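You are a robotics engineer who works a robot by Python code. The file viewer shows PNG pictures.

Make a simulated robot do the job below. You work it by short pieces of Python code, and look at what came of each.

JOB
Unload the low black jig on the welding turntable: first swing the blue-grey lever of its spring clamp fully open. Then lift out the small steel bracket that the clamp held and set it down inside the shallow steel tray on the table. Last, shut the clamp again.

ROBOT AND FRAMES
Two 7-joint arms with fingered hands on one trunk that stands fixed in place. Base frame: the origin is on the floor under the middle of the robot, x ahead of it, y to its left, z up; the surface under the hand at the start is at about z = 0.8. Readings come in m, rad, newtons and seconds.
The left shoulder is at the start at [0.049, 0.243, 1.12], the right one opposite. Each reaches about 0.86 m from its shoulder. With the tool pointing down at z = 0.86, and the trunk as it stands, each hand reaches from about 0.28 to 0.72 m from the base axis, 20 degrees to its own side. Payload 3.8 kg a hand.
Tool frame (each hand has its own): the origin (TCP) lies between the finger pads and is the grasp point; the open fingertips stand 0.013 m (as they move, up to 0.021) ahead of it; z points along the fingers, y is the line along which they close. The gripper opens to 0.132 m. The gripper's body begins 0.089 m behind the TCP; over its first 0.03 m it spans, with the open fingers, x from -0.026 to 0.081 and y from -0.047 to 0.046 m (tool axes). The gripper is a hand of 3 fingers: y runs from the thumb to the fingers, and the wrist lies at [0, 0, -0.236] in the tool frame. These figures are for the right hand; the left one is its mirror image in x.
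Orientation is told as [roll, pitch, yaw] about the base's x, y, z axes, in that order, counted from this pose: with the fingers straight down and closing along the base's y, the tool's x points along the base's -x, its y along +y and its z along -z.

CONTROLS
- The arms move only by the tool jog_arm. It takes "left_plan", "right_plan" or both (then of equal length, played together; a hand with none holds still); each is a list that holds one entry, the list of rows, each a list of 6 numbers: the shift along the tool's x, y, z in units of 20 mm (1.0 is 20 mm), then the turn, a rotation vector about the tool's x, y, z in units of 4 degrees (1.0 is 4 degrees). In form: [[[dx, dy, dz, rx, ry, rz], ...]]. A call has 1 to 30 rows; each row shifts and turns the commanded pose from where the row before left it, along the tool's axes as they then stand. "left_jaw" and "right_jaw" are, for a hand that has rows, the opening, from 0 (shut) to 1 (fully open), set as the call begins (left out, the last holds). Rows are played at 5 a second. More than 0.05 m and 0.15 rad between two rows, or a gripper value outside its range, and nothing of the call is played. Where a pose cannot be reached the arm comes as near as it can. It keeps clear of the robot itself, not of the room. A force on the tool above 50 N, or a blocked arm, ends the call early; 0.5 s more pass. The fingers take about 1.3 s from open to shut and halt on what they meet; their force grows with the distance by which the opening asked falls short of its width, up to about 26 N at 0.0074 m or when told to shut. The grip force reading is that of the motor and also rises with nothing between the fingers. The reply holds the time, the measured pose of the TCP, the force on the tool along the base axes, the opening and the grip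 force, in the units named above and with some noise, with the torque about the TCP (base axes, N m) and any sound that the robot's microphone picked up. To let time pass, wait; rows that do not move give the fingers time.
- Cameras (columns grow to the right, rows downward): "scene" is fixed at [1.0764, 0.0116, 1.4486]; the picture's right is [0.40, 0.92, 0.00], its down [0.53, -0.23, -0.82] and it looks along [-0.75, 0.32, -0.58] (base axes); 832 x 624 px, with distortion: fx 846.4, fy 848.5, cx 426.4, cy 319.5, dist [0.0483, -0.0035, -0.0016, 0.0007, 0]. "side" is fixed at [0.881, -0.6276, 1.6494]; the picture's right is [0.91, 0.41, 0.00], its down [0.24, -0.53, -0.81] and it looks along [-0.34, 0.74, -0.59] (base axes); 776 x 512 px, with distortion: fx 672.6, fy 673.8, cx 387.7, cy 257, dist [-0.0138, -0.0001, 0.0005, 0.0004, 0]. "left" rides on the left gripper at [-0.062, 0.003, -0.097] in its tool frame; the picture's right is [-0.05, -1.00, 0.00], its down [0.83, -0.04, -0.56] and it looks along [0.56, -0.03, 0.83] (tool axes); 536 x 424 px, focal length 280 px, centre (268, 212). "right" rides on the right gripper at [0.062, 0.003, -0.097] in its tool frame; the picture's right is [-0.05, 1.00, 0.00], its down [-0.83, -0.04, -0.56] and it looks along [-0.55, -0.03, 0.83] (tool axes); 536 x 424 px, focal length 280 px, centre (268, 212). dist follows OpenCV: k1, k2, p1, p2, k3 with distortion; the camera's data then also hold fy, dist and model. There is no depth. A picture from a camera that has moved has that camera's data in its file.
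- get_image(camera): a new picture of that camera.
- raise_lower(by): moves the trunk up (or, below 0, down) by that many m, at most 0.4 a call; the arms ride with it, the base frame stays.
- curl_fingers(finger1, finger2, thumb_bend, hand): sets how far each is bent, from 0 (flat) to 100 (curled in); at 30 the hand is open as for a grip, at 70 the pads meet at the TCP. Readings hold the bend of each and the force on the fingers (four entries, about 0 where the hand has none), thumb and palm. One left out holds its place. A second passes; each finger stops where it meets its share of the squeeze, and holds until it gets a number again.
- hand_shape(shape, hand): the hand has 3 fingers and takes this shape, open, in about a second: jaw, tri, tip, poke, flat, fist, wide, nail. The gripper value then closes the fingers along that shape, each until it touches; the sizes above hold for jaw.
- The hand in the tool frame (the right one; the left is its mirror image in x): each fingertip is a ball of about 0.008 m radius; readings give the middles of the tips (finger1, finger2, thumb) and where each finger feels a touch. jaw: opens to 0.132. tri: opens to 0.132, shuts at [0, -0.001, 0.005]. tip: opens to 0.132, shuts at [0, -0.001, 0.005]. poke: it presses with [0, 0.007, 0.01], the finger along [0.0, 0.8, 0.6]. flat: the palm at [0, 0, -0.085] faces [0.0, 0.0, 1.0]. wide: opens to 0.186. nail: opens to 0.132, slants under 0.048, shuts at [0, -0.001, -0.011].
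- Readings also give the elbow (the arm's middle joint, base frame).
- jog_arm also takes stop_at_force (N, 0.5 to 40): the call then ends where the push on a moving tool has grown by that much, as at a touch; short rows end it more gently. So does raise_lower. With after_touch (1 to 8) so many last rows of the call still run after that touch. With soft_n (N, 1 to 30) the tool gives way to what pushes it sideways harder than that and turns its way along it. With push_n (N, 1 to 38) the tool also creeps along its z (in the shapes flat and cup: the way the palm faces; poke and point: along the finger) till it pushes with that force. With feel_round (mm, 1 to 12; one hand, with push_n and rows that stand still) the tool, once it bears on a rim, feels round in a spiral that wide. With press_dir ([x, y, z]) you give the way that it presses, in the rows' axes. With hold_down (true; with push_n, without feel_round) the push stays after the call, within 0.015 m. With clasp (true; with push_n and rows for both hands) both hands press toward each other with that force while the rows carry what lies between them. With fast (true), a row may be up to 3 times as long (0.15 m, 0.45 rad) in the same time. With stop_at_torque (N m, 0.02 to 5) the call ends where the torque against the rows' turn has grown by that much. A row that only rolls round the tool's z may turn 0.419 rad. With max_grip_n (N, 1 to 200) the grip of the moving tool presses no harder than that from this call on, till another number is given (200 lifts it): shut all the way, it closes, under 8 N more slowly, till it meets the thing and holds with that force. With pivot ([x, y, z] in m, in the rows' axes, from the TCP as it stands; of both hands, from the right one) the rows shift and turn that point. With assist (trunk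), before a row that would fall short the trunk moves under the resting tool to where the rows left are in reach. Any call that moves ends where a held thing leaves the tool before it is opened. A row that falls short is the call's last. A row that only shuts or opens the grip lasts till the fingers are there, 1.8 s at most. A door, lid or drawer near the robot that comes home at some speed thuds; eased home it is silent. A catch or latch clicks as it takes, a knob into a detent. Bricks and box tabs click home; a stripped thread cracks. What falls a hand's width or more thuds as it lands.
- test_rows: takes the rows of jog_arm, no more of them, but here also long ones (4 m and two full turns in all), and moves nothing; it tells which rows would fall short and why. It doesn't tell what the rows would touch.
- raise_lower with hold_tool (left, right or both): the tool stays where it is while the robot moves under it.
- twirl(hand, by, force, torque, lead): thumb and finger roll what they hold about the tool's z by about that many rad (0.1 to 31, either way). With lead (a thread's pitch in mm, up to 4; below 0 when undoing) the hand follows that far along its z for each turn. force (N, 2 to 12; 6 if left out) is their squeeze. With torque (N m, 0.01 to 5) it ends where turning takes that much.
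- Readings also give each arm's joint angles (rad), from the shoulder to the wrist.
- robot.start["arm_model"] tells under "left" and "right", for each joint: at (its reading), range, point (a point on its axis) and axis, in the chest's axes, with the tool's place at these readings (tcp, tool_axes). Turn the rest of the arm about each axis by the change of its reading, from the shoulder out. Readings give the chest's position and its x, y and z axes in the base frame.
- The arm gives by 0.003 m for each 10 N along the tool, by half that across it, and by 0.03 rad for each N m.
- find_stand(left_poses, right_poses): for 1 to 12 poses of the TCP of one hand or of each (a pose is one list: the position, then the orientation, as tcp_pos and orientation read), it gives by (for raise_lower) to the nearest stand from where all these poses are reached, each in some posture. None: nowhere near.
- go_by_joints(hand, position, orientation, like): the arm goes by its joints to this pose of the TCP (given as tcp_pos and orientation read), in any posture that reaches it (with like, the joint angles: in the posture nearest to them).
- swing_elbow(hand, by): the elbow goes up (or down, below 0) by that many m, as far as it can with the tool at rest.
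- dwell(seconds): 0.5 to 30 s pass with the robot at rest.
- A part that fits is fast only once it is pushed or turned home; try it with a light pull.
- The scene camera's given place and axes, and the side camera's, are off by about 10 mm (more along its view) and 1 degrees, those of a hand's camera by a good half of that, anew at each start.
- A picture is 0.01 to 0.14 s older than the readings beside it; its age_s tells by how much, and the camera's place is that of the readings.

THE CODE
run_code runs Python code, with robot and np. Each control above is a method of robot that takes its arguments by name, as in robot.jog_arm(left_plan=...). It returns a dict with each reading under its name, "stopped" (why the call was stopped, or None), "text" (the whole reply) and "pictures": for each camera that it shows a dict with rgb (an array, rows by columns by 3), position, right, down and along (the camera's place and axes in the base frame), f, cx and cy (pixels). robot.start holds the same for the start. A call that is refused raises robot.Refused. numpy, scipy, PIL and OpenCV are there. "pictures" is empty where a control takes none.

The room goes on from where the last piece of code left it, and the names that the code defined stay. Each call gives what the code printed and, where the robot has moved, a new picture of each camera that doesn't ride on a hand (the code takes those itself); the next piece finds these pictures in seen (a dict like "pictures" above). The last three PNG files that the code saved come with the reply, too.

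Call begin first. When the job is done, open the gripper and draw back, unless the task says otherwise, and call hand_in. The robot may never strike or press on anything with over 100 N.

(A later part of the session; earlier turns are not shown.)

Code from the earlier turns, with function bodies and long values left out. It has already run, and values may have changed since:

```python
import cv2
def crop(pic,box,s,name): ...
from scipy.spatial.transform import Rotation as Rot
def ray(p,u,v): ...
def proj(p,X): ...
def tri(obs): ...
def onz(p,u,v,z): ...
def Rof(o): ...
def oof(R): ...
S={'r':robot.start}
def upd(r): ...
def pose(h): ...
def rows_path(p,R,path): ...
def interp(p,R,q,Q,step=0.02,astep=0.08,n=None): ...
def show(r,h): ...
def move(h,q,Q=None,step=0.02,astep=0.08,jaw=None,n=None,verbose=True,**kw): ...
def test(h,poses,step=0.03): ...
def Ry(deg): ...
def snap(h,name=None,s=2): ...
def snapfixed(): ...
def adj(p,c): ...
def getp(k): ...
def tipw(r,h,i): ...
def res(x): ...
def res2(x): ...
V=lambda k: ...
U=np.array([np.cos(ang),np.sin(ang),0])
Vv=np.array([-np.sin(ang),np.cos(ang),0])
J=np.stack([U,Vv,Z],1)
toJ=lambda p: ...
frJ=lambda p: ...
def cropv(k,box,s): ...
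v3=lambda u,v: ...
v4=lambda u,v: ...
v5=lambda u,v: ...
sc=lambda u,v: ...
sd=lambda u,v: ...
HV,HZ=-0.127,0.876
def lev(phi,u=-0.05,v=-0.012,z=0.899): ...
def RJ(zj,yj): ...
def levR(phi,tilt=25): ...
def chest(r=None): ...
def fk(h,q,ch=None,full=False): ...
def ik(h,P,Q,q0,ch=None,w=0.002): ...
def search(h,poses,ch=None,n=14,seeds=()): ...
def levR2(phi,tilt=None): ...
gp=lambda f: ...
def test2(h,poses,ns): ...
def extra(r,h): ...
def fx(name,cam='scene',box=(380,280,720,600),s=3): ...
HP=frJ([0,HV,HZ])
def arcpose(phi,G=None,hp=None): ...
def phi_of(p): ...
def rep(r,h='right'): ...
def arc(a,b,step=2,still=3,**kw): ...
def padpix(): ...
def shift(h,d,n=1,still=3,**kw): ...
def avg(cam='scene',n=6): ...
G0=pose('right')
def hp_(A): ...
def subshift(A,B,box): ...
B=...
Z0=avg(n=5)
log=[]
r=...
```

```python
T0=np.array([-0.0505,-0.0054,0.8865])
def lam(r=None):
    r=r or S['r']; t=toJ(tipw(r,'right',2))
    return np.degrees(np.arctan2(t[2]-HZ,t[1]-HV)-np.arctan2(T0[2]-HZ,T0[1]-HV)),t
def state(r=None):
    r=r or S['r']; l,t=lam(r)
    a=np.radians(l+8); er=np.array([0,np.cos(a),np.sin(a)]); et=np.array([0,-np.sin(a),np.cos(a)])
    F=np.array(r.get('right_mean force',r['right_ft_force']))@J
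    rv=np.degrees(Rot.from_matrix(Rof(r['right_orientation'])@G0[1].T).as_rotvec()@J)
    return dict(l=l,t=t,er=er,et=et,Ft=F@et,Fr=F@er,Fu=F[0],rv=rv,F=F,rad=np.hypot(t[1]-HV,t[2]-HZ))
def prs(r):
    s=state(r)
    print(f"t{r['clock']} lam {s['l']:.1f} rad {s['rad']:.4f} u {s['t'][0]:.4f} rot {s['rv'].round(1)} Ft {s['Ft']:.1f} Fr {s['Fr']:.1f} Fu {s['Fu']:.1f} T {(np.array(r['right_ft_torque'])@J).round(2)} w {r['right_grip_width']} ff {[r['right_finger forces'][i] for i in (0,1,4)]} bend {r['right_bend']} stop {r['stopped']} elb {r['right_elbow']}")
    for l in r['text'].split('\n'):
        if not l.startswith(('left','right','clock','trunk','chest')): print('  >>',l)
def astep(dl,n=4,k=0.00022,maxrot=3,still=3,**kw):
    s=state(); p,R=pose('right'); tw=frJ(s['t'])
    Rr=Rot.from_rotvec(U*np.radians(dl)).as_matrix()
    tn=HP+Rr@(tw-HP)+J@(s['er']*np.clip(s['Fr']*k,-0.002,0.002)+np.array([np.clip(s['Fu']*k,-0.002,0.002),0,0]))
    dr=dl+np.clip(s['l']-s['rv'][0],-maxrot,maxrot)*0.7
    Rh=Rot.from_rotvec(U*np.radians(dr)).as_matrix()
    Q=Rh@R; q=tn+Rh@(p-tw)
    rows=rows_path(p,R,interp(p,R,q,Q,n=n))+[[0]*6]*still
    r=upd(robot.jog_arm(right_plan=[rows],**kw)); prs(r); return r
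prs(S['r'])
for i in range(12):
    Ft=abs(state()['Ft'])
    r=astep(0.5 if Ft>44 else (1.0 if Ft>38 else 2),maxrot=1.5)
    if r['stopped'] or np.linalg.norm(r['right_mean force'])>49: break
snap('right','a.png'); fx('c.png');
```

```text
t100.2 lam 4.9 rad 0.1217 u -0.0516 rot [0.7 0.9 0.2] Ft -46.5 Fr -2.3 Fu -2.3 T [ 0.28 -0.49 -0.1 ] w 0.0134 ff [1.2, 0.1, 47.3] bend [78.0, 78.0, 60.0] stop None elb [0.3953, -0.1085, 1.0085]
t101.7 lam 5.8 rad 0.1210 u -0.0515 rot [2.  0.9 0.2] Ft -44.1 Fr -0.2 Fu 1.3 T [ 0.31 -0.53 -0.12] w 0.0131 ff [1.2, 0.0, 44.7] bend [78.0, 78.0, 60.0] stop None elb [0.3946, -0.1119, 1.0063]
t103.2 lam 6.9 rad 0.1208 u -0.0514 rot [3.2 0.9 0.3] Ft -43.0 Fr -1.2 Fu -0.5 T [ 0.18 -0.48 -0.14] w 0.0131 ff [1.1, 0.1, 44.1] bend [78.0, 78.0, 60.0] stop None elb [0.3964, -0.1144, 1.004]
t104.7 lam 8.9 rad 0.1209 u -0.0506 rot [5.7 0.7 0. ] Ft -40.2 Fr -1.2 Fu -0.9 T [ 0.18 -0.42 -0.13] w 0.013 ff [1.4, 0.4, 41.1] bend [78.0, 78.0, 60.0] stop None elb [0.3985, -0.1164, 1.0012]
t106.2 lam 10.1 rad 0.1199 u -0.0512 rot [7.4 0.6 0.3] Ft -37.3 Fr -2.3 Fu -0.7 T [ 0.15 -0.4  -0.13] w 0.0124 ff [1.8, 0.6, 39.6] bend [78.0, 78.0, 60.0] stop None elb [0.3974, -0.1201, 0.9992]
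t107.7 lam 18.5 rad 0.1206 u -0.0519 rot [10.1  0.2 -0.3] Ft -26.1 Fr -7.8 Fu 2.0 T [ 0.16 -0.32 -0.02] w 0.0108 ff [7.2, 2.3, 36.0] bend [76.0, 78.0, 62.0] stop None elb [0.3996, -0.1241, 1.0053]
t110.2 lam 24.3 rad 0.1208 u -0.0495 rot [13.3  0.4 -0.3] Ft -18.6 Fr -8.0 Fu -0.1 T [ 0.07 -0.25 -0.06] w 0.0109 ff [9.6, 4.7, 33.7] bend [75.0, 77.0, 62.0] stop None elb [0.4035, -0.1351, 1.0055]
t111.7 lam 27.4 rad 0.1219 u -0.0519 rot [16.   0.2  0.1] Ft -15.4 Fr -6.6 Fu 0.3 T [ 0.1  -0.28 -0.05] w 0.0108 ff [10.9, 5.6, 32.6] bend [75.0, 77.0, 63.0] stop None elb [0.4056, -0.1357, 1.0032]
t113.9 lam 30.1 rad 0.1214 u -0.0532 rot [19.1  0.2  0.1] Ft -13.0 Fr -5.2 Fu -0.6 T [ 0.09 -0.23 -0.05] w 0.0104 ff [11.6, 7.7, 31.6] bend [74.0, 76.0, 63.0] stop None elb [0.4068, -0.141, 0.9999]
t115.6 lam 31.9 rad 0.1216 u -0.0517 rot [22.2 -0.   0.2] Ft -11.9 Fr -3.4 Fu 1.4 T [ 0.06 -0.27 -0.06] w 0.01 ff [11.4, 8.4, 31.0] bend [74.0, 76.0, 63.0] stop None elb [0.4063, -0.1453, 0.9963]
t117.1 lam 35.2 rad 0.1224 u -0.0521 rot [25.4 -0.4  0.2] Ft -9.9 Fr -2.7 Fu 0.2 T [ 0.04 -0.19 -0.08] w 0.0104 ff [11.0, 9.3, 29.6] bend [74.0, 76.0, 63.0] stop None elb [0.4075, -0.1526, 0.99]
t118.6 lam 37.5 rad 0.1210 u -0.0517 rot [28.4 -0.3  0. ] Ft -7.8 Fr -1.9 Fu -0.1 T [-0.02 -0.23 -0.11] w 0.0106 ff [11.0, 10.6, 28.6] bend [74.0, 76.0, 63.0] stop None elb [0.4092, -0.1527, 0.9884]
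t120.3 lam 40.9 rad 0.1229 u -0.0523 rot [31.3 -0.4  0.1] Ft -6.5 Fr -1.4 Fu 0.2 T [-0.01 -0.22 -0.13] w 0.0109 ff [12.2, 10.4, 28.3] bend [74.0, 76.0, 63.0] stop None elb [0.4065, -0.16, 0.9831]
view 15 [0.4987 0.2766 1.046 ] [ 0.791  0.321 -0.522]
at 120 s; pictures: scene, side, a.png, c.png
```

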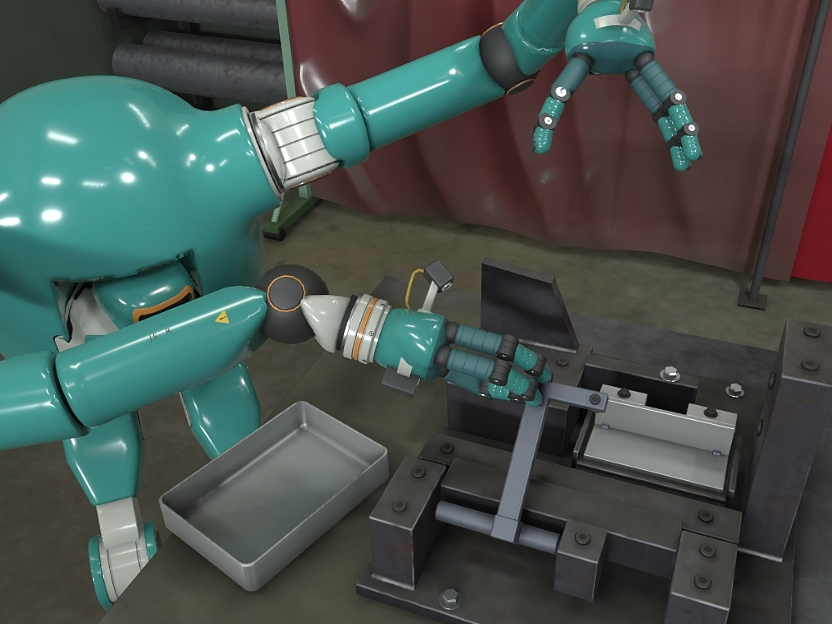

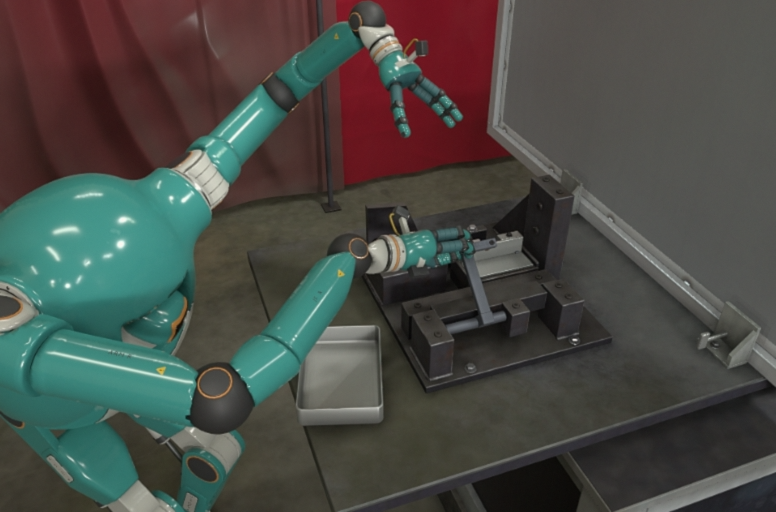

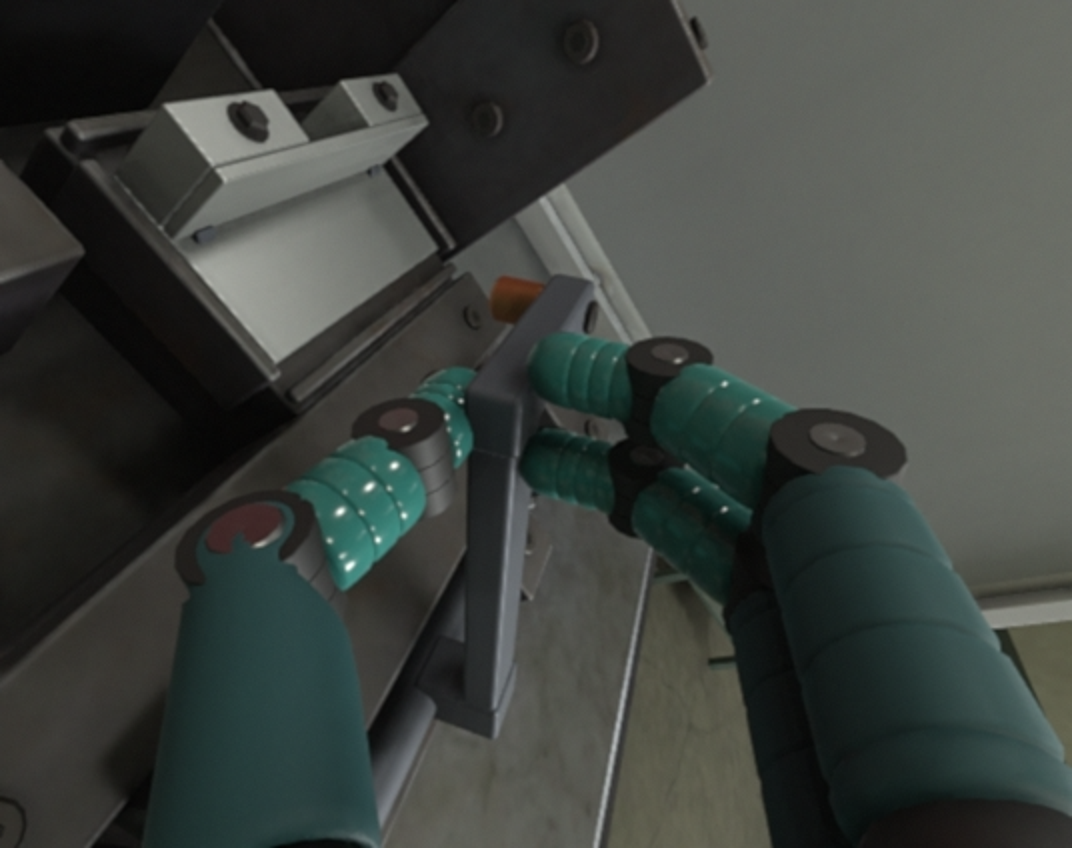

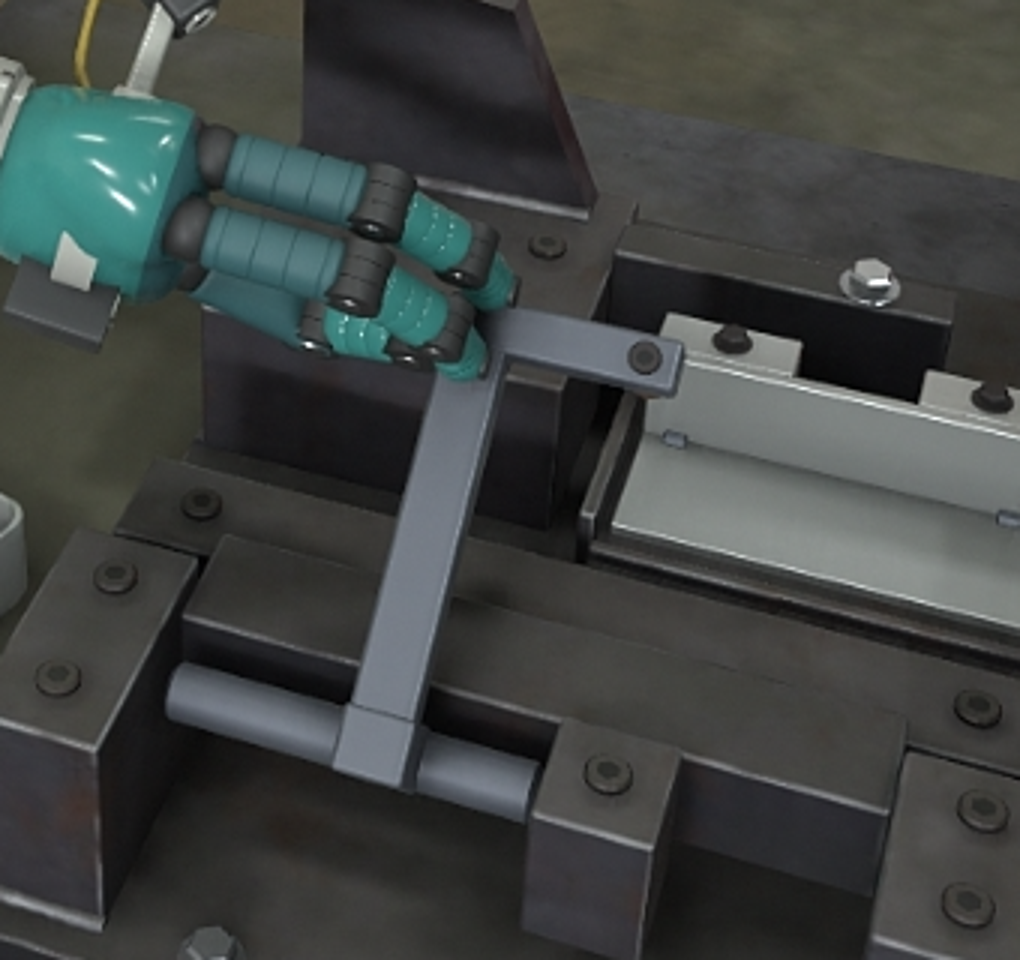

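```python
for i in range(12):
    r=astep(3,maxrot=3)
    s=state()
    if r['stopped'] or s['Ft']<-15 or s['Ft']>25 or s['l']>78: break
snap('right','a.png'); fx('c.png');
```

```text
t121.8 lam 44.6 rad 0.1224 u -0.0521 rot [36.6 -0.7  0. ] Ft -3.9 Fr -0.6 Fu -0.5 T [ 0.01 -0.16 -0.1 ] w 0.0109 ff [13.4, 11.9, 28.0] bend [74.0, 76.0, 63.0] stop None elb [0.4101, -0.1659, 0.9797]
t123.3 lam 47.6 rad 0.1233 u -0.0517 rot [41.4 -0.6  0.1] Ft -2.8 Fr 1.2 Fu -0.2 T [-0.12 -0.15 -0.14] w 0.0105 ff [12.7, 14.2, 27.8] bend [74.0, 75.0, 64.0] stop None elb [0.4101, -0.1718, 0.9718]
t124.8 lam 51.8 rad 0.1233 u -0.0512 rot [46.5 -0.7 -0.1] Ft -2.3 Fr 2.2 Fu 1.1 T [-0.11 -0.16 -0.16] w 0.01 ff [11.5, 15.7, 27.4] bend [74.0, 75.0, 64.0] stop None elb [0.4099, -0.1739, 0.9642]
t126.3 lam 53.8 rad 0.1226 u -0.0512 rot [51.7 -0.6 -0.3] Ft -2.0 Fr 3.2 Fu 1.5 T [-0.1  -0.11 -0.12] w 0.0102 ff [10.0, 15.9, 27.0] bend [74.0, 75.0, 64.0] stop None elb [0.4079, -0.1769, 0.958]
t127.8 lam 57.0 rad 0.1240 u -0.0525 rot [55.7 -0.3 -0.4] Ft -1.7 Fr 2.2 Fu 0.0 T [-0.14 -0.13 -0.14] w 0.0106 ff [10.4, 15.4, 27.0] bend [74.0, 75.0, 64.0] stop None elb [0.4081, -0.1825, 0.9569]
t129.3 lam 60.3 rad 0.1241 u -0.0516 rot [59.8 -0.2 -0.2] Ft -0.9 Fr 3.5 Fu -0.4 T [-0.18 -0.09 -0.14] w 0.0107 ff [10.1, 17.2, 27.2] bend [74.0, 75.0, 64.0] stop None elb [0.4076, -0.1832, 0.9491]
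t131.0 lam 63.6 rad 0.1236 u -0.0501 rot [62.9 -0.3 -0.2] Ft -1.0 Fr 3.6 Fu -0.3 T [-0.2 -0.1 -0.1] w 0.0105 ff [10.1, 17.1, 27.5] bend [74.0, 75.0, 64.0] stop None elb [0.4057, -0.1884, 0.9487]
t132.6 lam 66.2 rad 0.1252 u -0.0518 rot [66.5 -0.5 -0.6] Ft -0.0 Fr 3.9 Fu -1.0 T [-0.25 -0.1  -0.07] w 0.0105 ff [9.9, 17.9, 27.0] bend [74.0, 75.0, 64.0] stop None elb [0.4094, -0.1916, 0.9437]
t134.1 lam 69.6 rad 0.1247 u -0.0502 rot [69.4 -0.3 -0.5] Ft -0.3 Fr 3.2 Fu -0.5 T [-0.2  -0.09 -0.08] w 0.0098 ff [9.9, 16.2, 26.4] bend [74.0, 75.0, 64.0] stop None elb [0.406, -0.1954, 0.9424]
t135.6 lam 73.0 rad 0.1225 u -0.0497 rot [72.6 -0.1 -0.7] Ft -1.2 Fr 3.8 Fu 0.7 T [-0.22 -0.12 -0.09] w 0.0098 ff [10.3, 15.6, 26.2] bend [74.0, 75.0, 64.0] stop None elb [0.4059, -0.198, 0.9374]
t137.1 lam 75.6 rad 0.1239 u -0.0517 rot [75.7 -0.1 -0.3] Ft -0.8 Fr 3.1 Fu -0.4 T [-0.21 -0.1  -0.09] w 0.0099 ff [9.7, 17.2, 26.8] bend [74.0, 75.0, 64.0] stop None elb [0.4055, -0.2024, 0.9393]
t138.6 lam 77.9 rad 0.1235 u -0.0506 rot [79.2  0.  -0.8] Ft -0.2 Fr 3.1 Fu -1.3 T [-0.26 -0.11 -0.06] w 0.0099 ff [10.0, 16.9, 26.8] bend [75.0, 75.0, 64.0] stop None elb [0.4051, -0.2038, 0.9324]
view 16 [0.5951 0.1803 1.0722] [ 0.439  0.662 -0.607]
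at 139 s; pictures: scene, side, a.png, c.png
```

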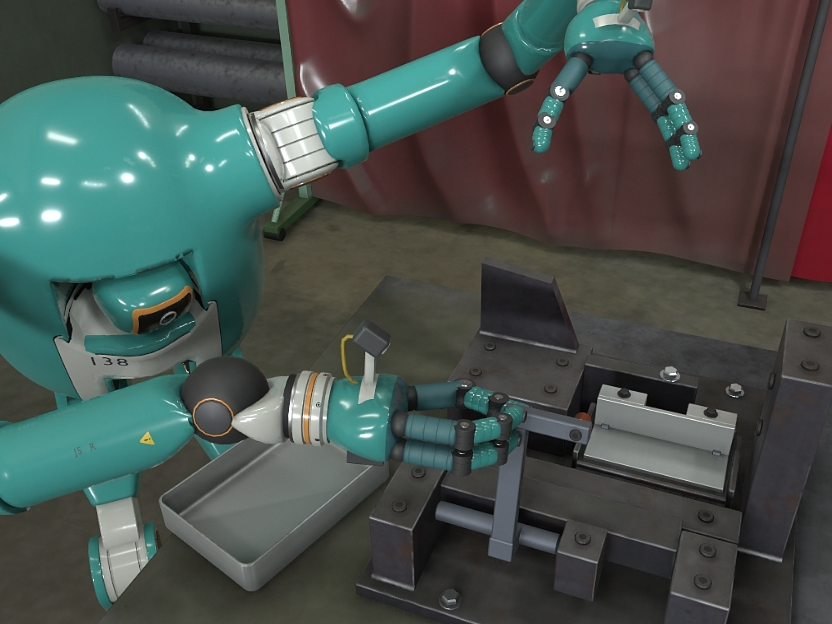

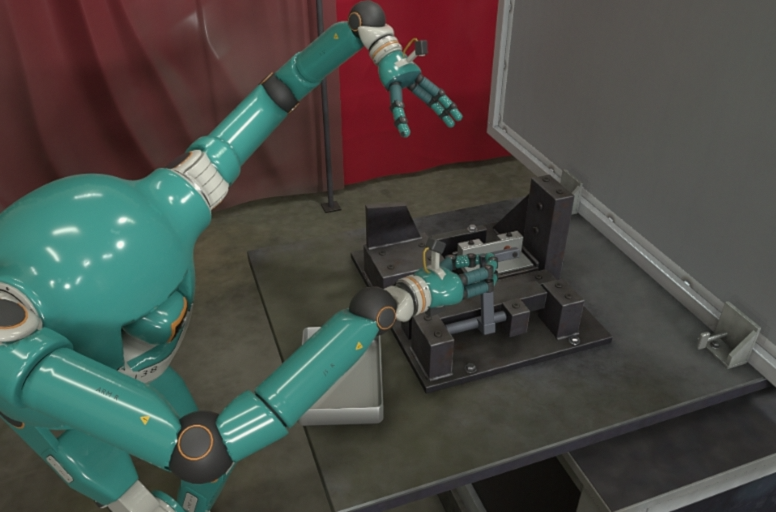

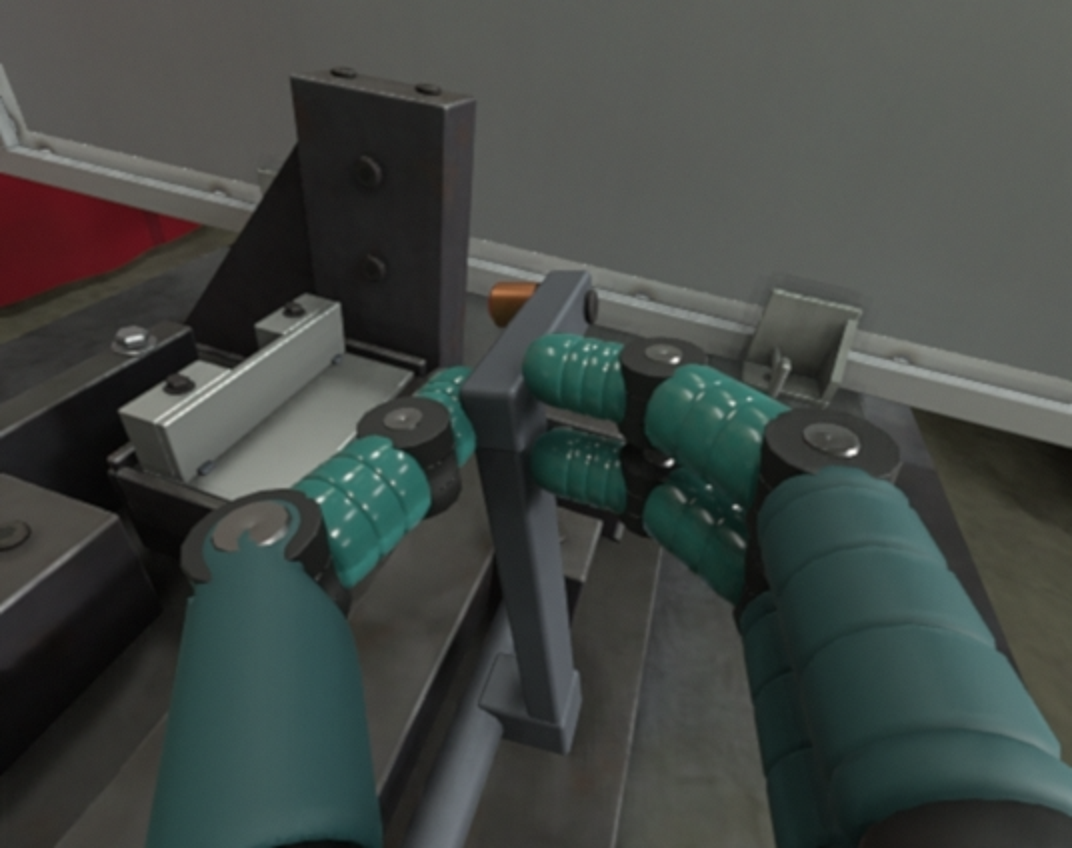

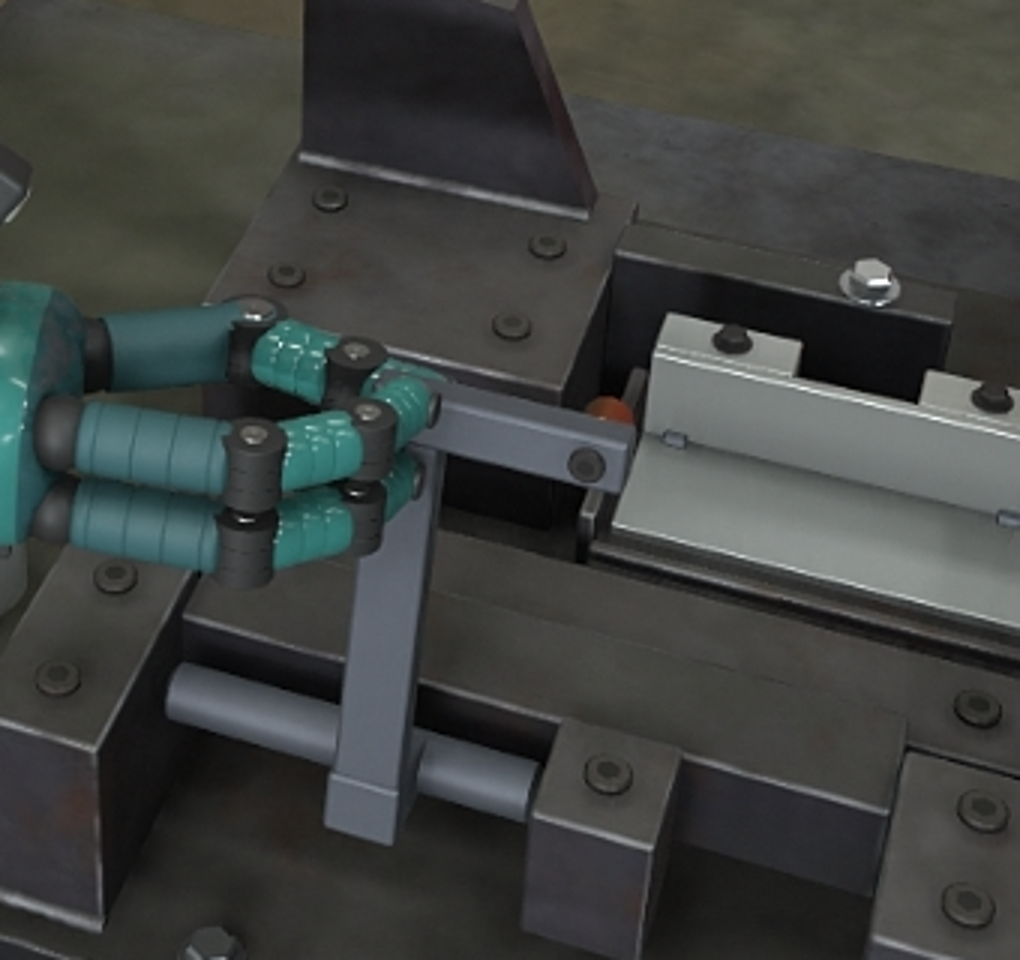

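```python
r=upd(robot.swing_elbow(hand='right',by=0.08)); prs(r); print(r['right_joint angles'])
for i in range(14):
    r=astep(2.5,maxrot=1.0,k=0.00015,stop_at_force=8)
    s=state()
    if r['stopped'] or s['Ft']<-6 or s['Ft']>25 or s['l']>112: break
print(r['right_joint angles'])
snap('right','a.png'); fx('c.png',box=(340,320,680,624));
```

```text
t140.3 lam 78.7 rad 0.1241 u -0.0500 rot [79.2  0.1 -0.8] Ft 0.2 Fr 4.1 Fu -1.4 T [-0.2  -0.13 -0.02] w 0.0099 ff [10.5, 17.0, 26.2] bend [74.0, 75.0, 64.0] stop None elb [0.4215, -0.2244, 1.014]
[2.005, 0.494, -1.241, 1.34, 0.415, -0.227, 2.475]
t141.9 lam 80.5 rad 0.1241 u -0.0500 rot [81.1  0.3 -0.8] Ft -0.5 Fr 2.4 Fu -0.7 T [-0.18 -0.13 -0.07] w 0.0099 ff [10.7, 15.2, 26.1] bend [74.0, 75.0, 64.0] stop None elb [0.4189, -0.2277, 1.0088]
t143.5 lam 82.8 rad 0.1237 u -0.0500 rot [83.3  0.  -0.6] Ft -0.7 Fr 3.1 Fu -1.5 T [-0.18 -0.08 -0.07] w 0.0099 ff [10.6, 15.5, 26.5] bend [74.0, 75.0, 64.0] stop None elb [0.4186, -0.2297, 1.0015]
t145.1 lam 85.2 rad 0.1240 u -0.0488 rot [85.4  0.3 -0.9] Ft -1.0 Fr 2.0 Fu 0.5 T [-0.12 -0.06 -0.1 ] w 0.0099 ff [11.3, 14.1, 26.0] bend [74.0, 75.0, 64.0] stop None elb [0.4218, -0.2317, 1.0005]
t146.7 lam 87.4 rad 0.1240 u -0.0492 rot [88.   0.5 -0.6] Ft -0.6 Fr 1.0 Fu 0.2 T [-0.14 -0.04 -0.13] w 0.0099 ff [11.2, 15.5, 26.3] bend [74.0, 75.0, 64.0] stop None elb [0.4177, -0.235, 0.9958]
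t148.3 lam 90.7 rad 0.1256 u -0.0499 rot [89.9  0.4 -1. ] Ft -1.8 Fr -0.5 Fu -1.2 T [-0.12 -0.09 -0.05] w 0.0099 ff [11.5, 13.2, 26.4] bend [74.0, 75.0, 64.0] stop None elb [0.4203, -0.235, 0.9911]
t149.9 lam 93.1 rad 0.1247 u -0.0486 rot [93.   0.1 -0.8] Ft -0.8 Fr 2.3 Fu 1.3 T [-0.18 -0.08 -0.13] w 0.0099 ff [9.4, 16.6, 26.0] bend [74.0, 75.0, 64.0] stop None elb [0.4178, -0.236, 0.9812]
t151.5 lam 95.0 rad 0.1236 u -0.0509 rot [95.6  0.1 -0.8] Ft -0.2 Fr 1.8 Fu -1.1 T [-0.19 -0.02 -0.13] w 0.0099 ff [9.5, 17.5, 26.3] bend [74.0, 75.0, 64.0] stop None elb [0.4163, -0.2364, 0.9736]
t153.1 lam 97.5 rad 0.1238 u -0.0509 rot [97.8  0.5 -0.9] Ft -1.1 Fr 0.4 Fu -2.4 T [-0.1  -0.09 -0.06] w 0.0099 ff [11.2, 14.2, 26.7] bend [75.0, 75.0, 64.0] stop None elb [0.4171, -0.2382, 0.9757]
t154.7 lam 100.1 rad 0.1257 u -0.0496 rot [100.1   0.6  -1. ] Ft -0.7 Fr 0.7 Fu 0.7 T [-0.15 -0.02 -0.07] w 0.0103 ff [9.0, 16.1, 25.7] bend [75.0, 75.0, 64.0] stop None elb [0.4143, -0.239, 0.9699]
t156.3 lam 101.6 rad 0.1259 u -0.0503 rot [102.7   0.6  -0.8] Ft -3.9 Fr 0.4 Fu 0.2 T [-0.28 -0.01 -0.12] w 0.0103 ff [7.3, 17.6, 28.6] bend [75.0, 75.0, 64.0] stop None elb [0.4145, -0.2373, 0.9661]
t158.0 lam 101.8 rad 0.1262 u -0.0504 rot [104.1   1.1  -0.1] Ft -9.2 Fr 0.0 Fu 1.3 T [-0.32 -0.05 -0.17] w 0.0103 ff [5.6, 16.5, 31.1] bend [75.0, 75.0, 64.0] stop None elb [0.4154, -0.2412, 0.9642]
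[1.843, 0.489, -1.107, 1.225, 0.531, -0.009, 2.59]
view 17 [0.6524 0.1254 1.0437] [ 0.258  0.836 -0.483]
at 158 s; pictures: scene, side, a.png, c.png
```

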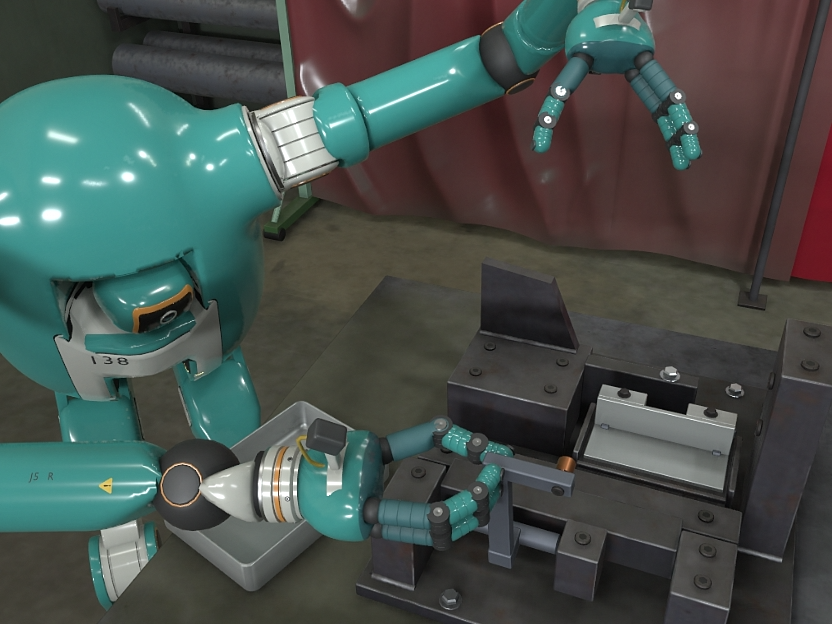

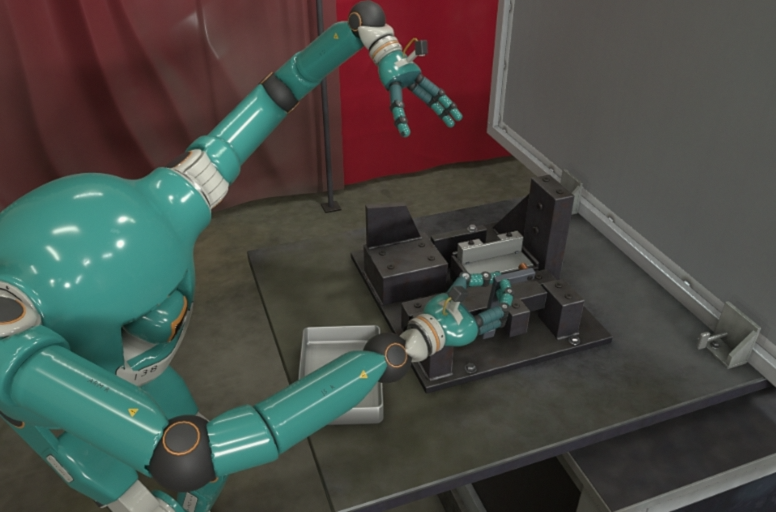

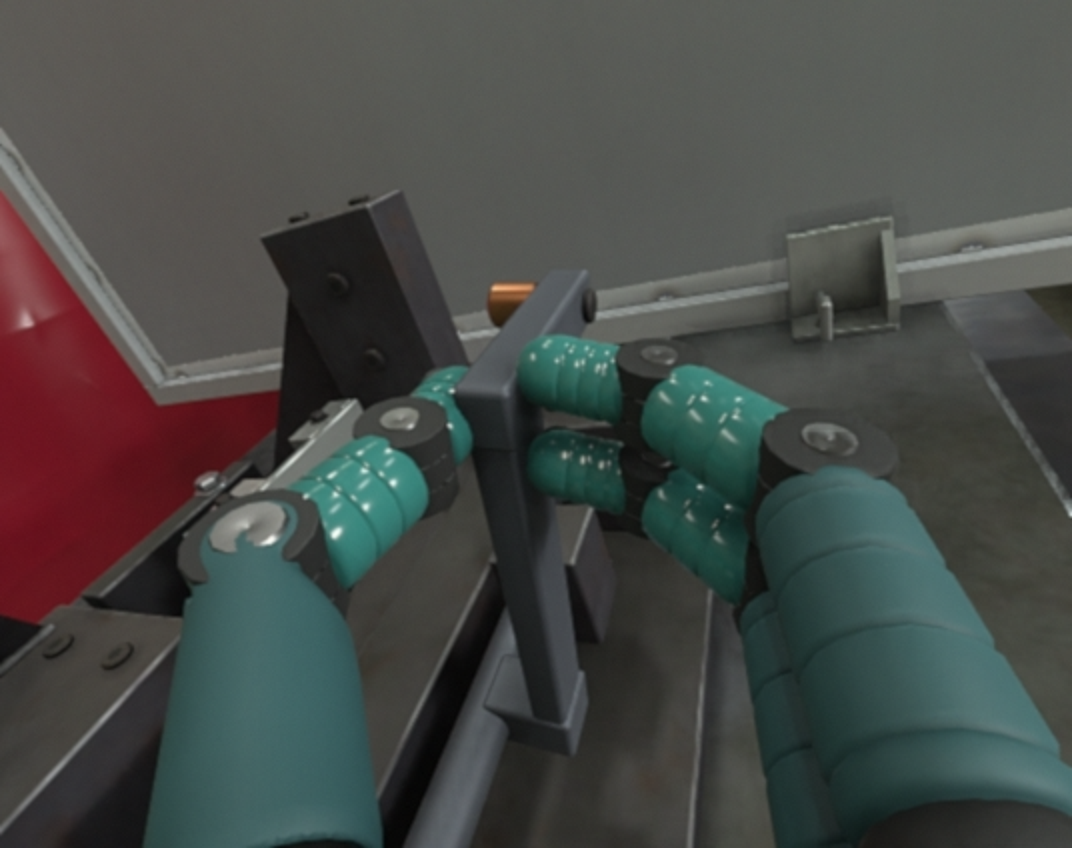

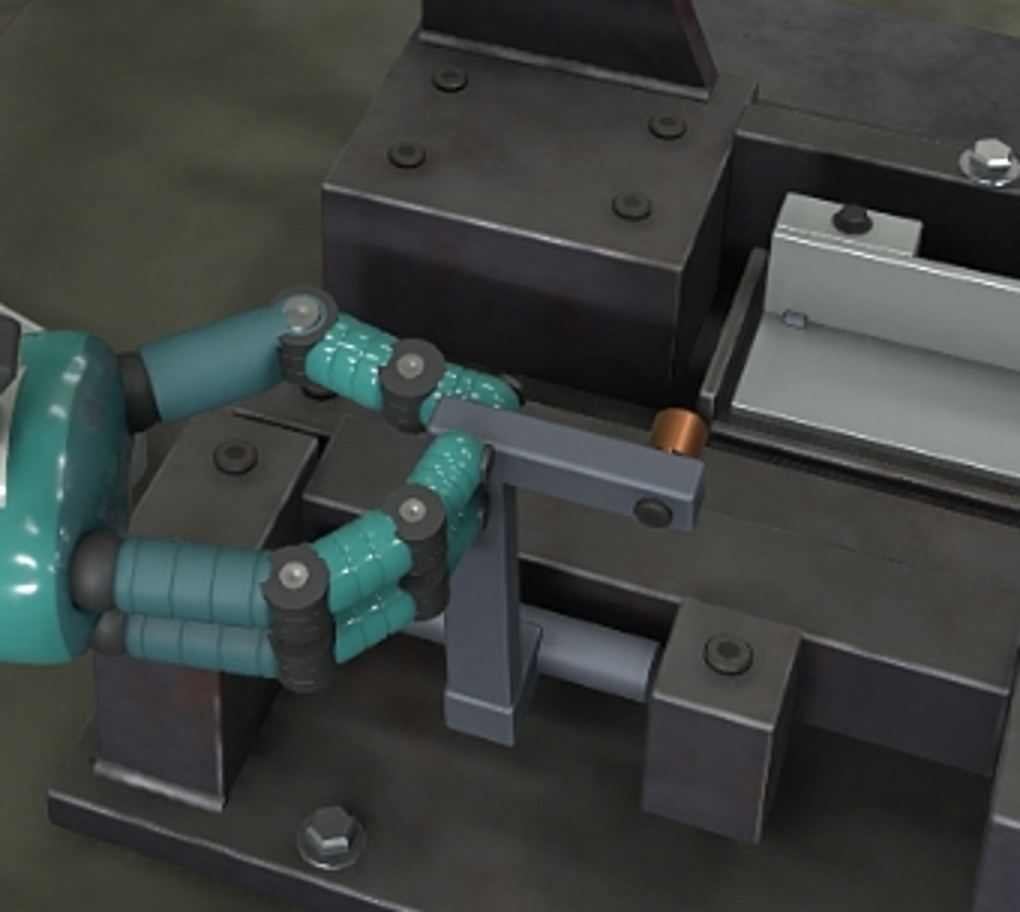

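```python
s=state()
r=shift('right',J@s['et']*0.004,n=3); prs(r)
for i in range(4):
    s=state()
    if s['Ft']>-3.5: break
    r=shift('right',J@s['et']*(s['Ft']+2)*0.0004,n=3); prs(r)
OPENPOSE=pose('right'); OPENQ=r['right_joint angles']
Aop=avg(n=2)
r=upd(robot.jog_arm(right_plan=[[[0]*6]*6],right_jaw=0.42)); prs(r)
r=upd(robot.dwell(seconds=2))
Aop2=avg(n=2)
print(subshift(Aop2,Aop,(540,470,580,500)))
snap('right','a.png'); fx('c.png',box=(340,320,680,624));
```

```text
t159.3 lam 101.9 rad 0.1258 u -0.0493 rot [104.3   0.9  -0.1] Ft -13.2 Fr -0.7 Fu 2.4 T [-0.26 -0.05 -0.23] w 0.0107 ff [5.1, 13.7, 32.0] bend [75.0, 76.0, 64.0] stop None elb [0.4153, -0.2391, 0.9615]
t160.6 lam 101.8 rad 0.1257 u -0.0492 rot [104.3   0.8  -0.3] Ft -8.9 Fr 0.3 Fu -1.2 T [-0.28 -0.03 -0.17] w 0.0108 ff [6.1, 16.5, 31.1] bend [75.0, 76.0, 64.0] stop None elb [0.412, -0.238, 0.9638]
t161.9 lam 101.7 rad 0.1252 u -0.0489 rot [104.2   0.7  -0.5] Ft -5.4 Fr 1.0 Fu -0.9 T [-0.3   0.03 -0.12] w 0.0108 ff [6.3, 18.3, 29.3] bend [75.0, 75.0, 64.0] stop None elb [0.4147, -0.2387, 0.9588]
t163.2 lam 101.7 rad 0.1252 u -0.0488 rot [104.3   0.6  -0.8] Ft -3.6 Fr 0.1 Fu -0.2 T [-0.28 -0.03 -0.14] w 0.0108 ff [6.6, 17.9, 28.4] bend [75.0, 75.0, 64.0] stop None elb [0.4147, -0.2387, 0.9588]
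t164.5 lam 101.7 rad 0.1252 u -0.0489 rot [104.3   0.8  -0.6] Ft -3.2 Fr 0.5 Fu -2.3 T [-0.33 -0.08 -0.13] w 0.0104 ff [6.5, 18.5, 28.1] bend [75.0, 75.0, 64.0] stop None elb [0.4147, -0.2387, 0.9588]
t167.3 lam 96.6 rad 0.1258 u -0.0559 rot [104.3   0.8  -0.6] Ft -0.2 Fr -0.5 Fu -0.3 T [-0.01 -0.01  0.03] w 0.0554 ff [0.1, 0.1, 0.0] bend [53.0, 53.0, 54.0] stop None elb [0.4147, -0.2387, 0.9588]
0.007398321356682425
view 18 [0.6532 0.1254 1.0436] [ 0.261  0.836 -0.483]
at 169 s; pictures: scene, side, a.png, c.png
```

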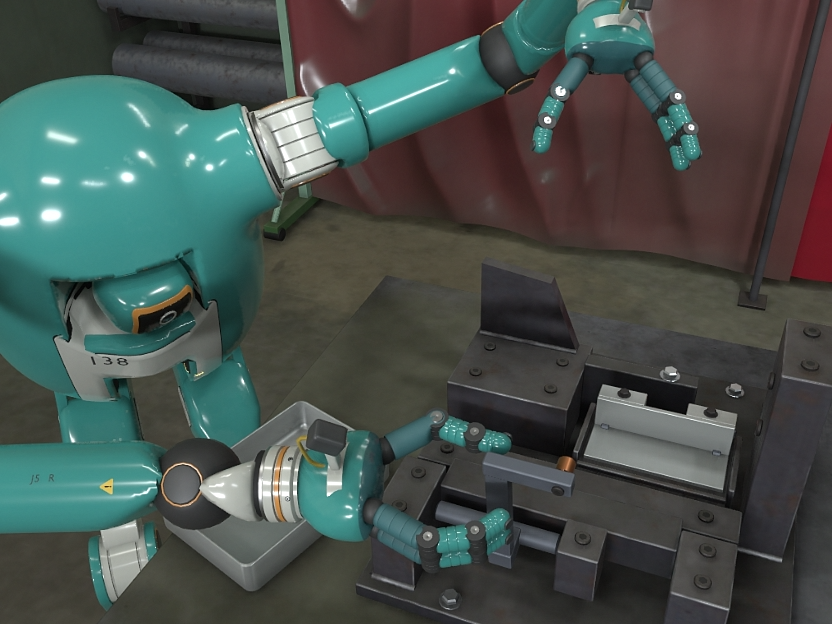

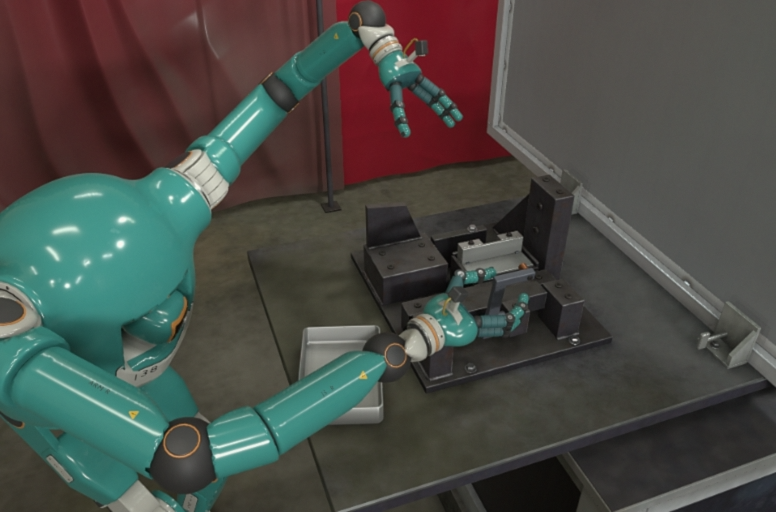

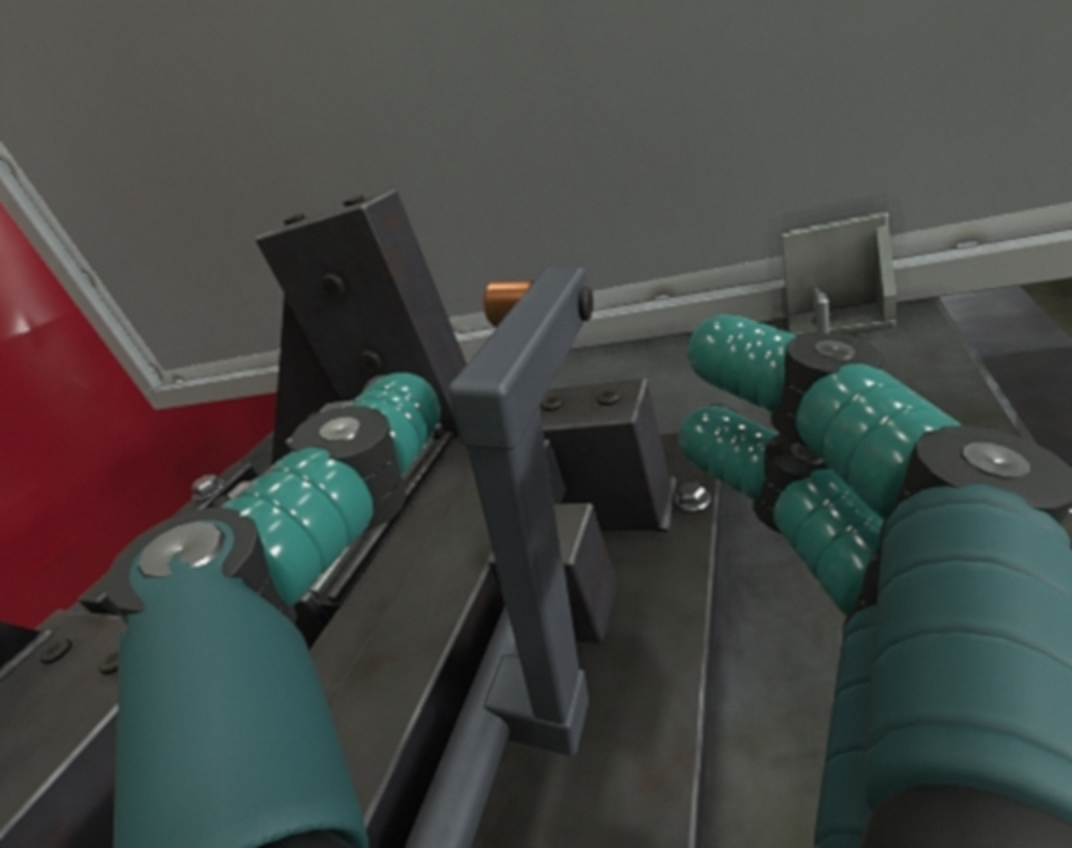

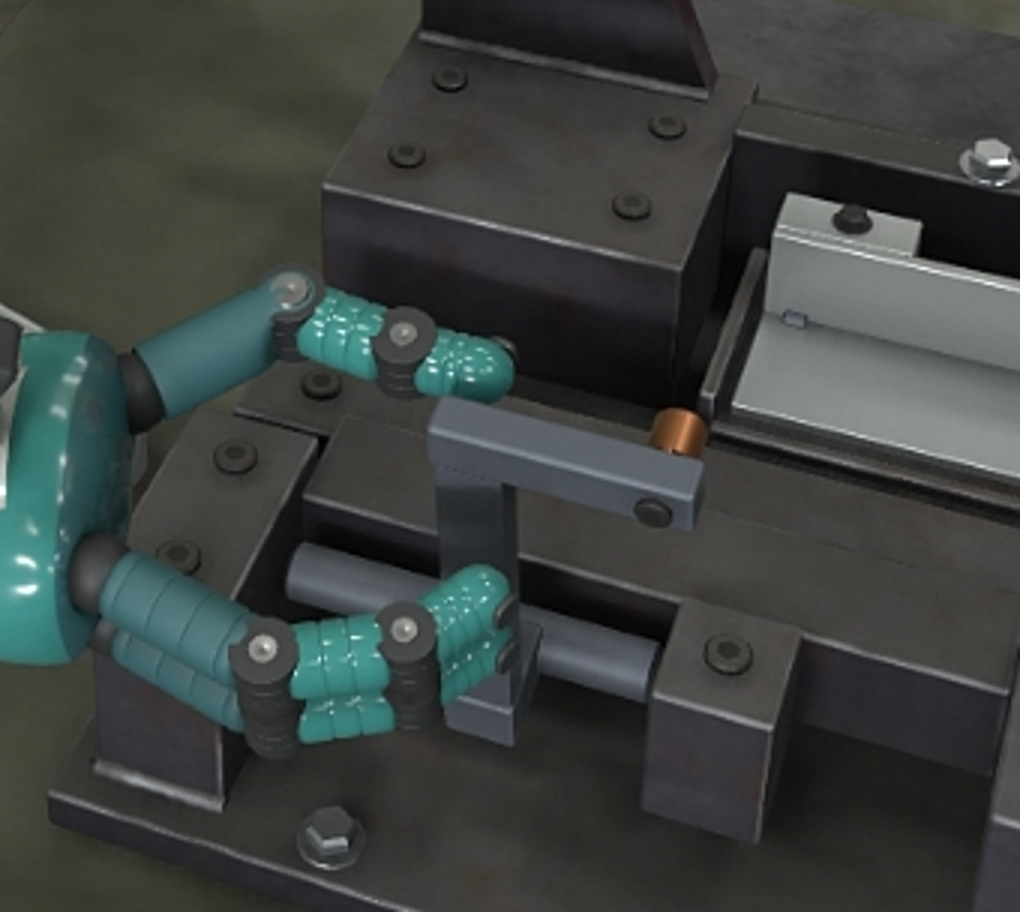

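```python
p,R=pose('right')
r=move('right',p-R[:,2]*0.06+np.array([0,0,0.01]),R,step=0.01,stop_at_force=4); extra(r,'right')
p,R=pose('right')
park=np.array([0.56,-0.16,1.05])
test2('right',[(p+np.array([0.0,-0.06,0.05]),R),(park,R)],[4,12])
r=move('right',p+np.array([0.0,-0.06,0.05]),R)
r=move('right',park,R); extra(r,'right')
def brR(lean,flip):
    l=np.radians(lean); return RJ([np.sin(l),0,-np.cos(l)],[0,-1 if flip else 1,0])
BG=frJ([0.0545,0.0395,0.902])
TC=np.array([0.45,0.098,0.84])
for flip,lean,turn in [(1,0,72),(1,10,72),(1,20,72),(1,10,-108),(0,10,-108),(0,10,72)]:
    Q=brR(lean,flip); Rz=lambda a:Rot.from_euler('z',a,degrees=True).as_matrix()
    up=np.array([0,0,0.09])
    ps=[(BG,Q),(BG+up,Q)]+[((BG+up)*(1-t)+(TC+[0,0,0.13])*t,Rz(turn*t)@Q) for t in (0.25,0.5,0.75,1)]+[(TC,Rz(turn)@Q)]
    out=search('left',ps,n=10,seeds=[S['r']['left_joint angles']])
    print(flip,lean,turn,len(out))
    for e,qs in out[:4]: print('  ',round(e,4),qs[0].round(2),qs[1].round(2),qs[-1].round(2),fk('left',qs[0],full=True)[2][3].round(2))
print(S['r']['left_joint angles'])
```

```text
t 172.1 stop None right pos [0.6574, 0.1673, 0.9885] ori [-1.796, 1.311, 2.436] F [1.3, -0.1, 0.0] T [0.06, 0.0, -0.04] w 0.0554 g 0.1 ff [0.1, 0.0, 0.1, 0.0, 0.1, 0.1]
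  J [-0.107  -0.2078  0.9885] q [1.712, 0.648, -1.007, 1.504, 0.536, -0.113, 2.555] elbow [0.4003, -0.3003, 0.9413] chest [0.0504, 0.0001, 1.0291]
every row is in reach
right fingertips at the last pose, as now bent (base frame): [[0.595, -0.173, 1.053], [0.591, -0.169, 1.029], [0.53, -0.139, 1.059]]
t 173.4 stop None right pos [0.6589, 0.1085, 1.0378] ori [-1.794, 1.311, 2.437] F [-0.6, 0.3, 0.6] T [0.0, 0.01, 0.04] w 0.0554 g 0.0 ff [0.0, 0.0, 0.1, 0.0, 0.0, 0.0]
t 176.9 stop None right pos [0.5587, -0.159, 1.052] ori [-1.794, 1.311, 2.437] F [0.3, -0.1, -0.5] T [0.0, 0.02, 0.0] w 0.0554 g 0.1 ff [0.0, 0.0, 0.0, 0.1, 0.0, 0.0]
  J [-0.4072 -0.3693  1.052 ] q [1.695, 1.763, -1.229, 2.04, 0.702, 0.456, 2.806] elbow [0.2027, -0.5338, 1.0894] chest [0.0493, 0.0007, 1.0292]
1 0 72 1
   0.0 [ 1.87  1.39 -1.04  1.11  1.59 -1.79 -0.61] [ 2.1   1.33 -1.06  0.93  1.53 -1.98 -0.69] [ 2.02  1.05 -1.24  2.02  1.69 -1.59  1.9 ] [0.31 0.48 1.07]
1 10 72 1
   0.0 [ 2.57  1.47 -2.15  1.35  1.88 -1.34 -0.52] [ 2.7   1.43 -2.11  1.21  1.91 -1.54 -0.59] [ 2.75  0.81 -2.2   1.88  2.19 -1.12  1.65] [0.27 0.47 1.17]
1 20 72 2
   0.0 [ 1.36  1.23 -0.22  1.54  0.96 -1.98 -0.5 ] [ 1.73  1.38 -0.56  1.42  1.18 -1.98 -0.49] [ 2.27  0.83 -1.57  1.75  1.89 -1.71  1.85] [0.3  0.49 0.97]
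   0.0 [ 1.36  1.23 -0.22  1.54  0.96 -1.98 -0.5 ] [ 1.73  1.38 -0.56  1.42  1.18 -1.98 -0.49] [ 2.27  0.83 -1.57  1.75  1.89 -1.71  1.85] [0.3  0.49 0.97]
1 10 -108 3
   0.0 [ 1.62  1.39 -0.66  1.34 -1.81  1.83  2.64] [ 1.91  1.37 -0.77  1.2  -1.8   1.98  2.57] [ 1.66  1.02 -0.8   2.12 -1.63  1.72  1.89] [0.29 0.49 1.04]
   0.0 [ 1.5   1.26 -0.36  1.34  1.13 -1.98 -0.55] [ 1.91  1.37 -0.77  1.2   1.35 -1.98 -0.57] [ 1.66  1.02 -0.8   2.12  1.51 -1.72 -1.25] [0.31 0.48 1.  ]
   0.0132 [-0.44  2.48  0.68  1.16  2.15 -1.26 -0.65] [-0.34  2.53  0.72  0.97  2.18 -1.48 -0.74] [-0.9   2.54  1.57  2.02  1.75 -1.17 -1.39] [0.27 0.43 1.18]
0 10 -108 10
   0.0 [ 1.98  1.51 -1.26  1.36 -1.56  1.61 -0.47] [ 2.16  1.46 -1.23  1.21 -1.58  1.81 -0.55] [ 1.94  1.16 -1.17  2.13 -1.51  1.44 -1.25] [0.28 0.49 1.1 ]
   0.0 [ 2.21  1.52 -1.61  1.36 -1.45  1.5  -0.48] [ 2.37  1.47 -1.57  1.21 -1.45  1.71 -0.55] [ 2.16  1.2  -1.45  2.14 -1.44  1.27 -1.26] [0.28 0.49 1.12]
   0.0 [ 2.25  1.52 -1.65  1.36 -1.44  1.49 -0.48] [ 2.4   1.47 -1.61  1.21 -1.43  1.7  -0.56] [ 2.19  1.2  -1.49  2.14 -1.43  1.25 -1.27] [0.28 0.49 1.13]
   0.0 [ 2.79  1.37 -2.53  1.34 -1.07  1.19 -0.58] [ 2.9   1.33 -2.5   1.2  -1.03  1.4  -0.66] [ 2.63  1.14 -2.05  2.13 -1.26  0.92 -1.35] [0.28 0.45 1.2 ]
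0 10 72 1
   0.0 [ 1.5   1.26 -0.36  1.34 -2.01  1.98 -0.55] [ 1.91  1.37 -0.77  1.2  -1.8   1.98 -0.57] [ 2.1   0.93 -1.34  1.89 -1.39  1.71  1.89] [0.31 0.48 1.  ]
[-0.585, 1.606, 1.796, 1.698, -1.105, 1.377, -1.548]
at 177 s; pictures: scene, side
```

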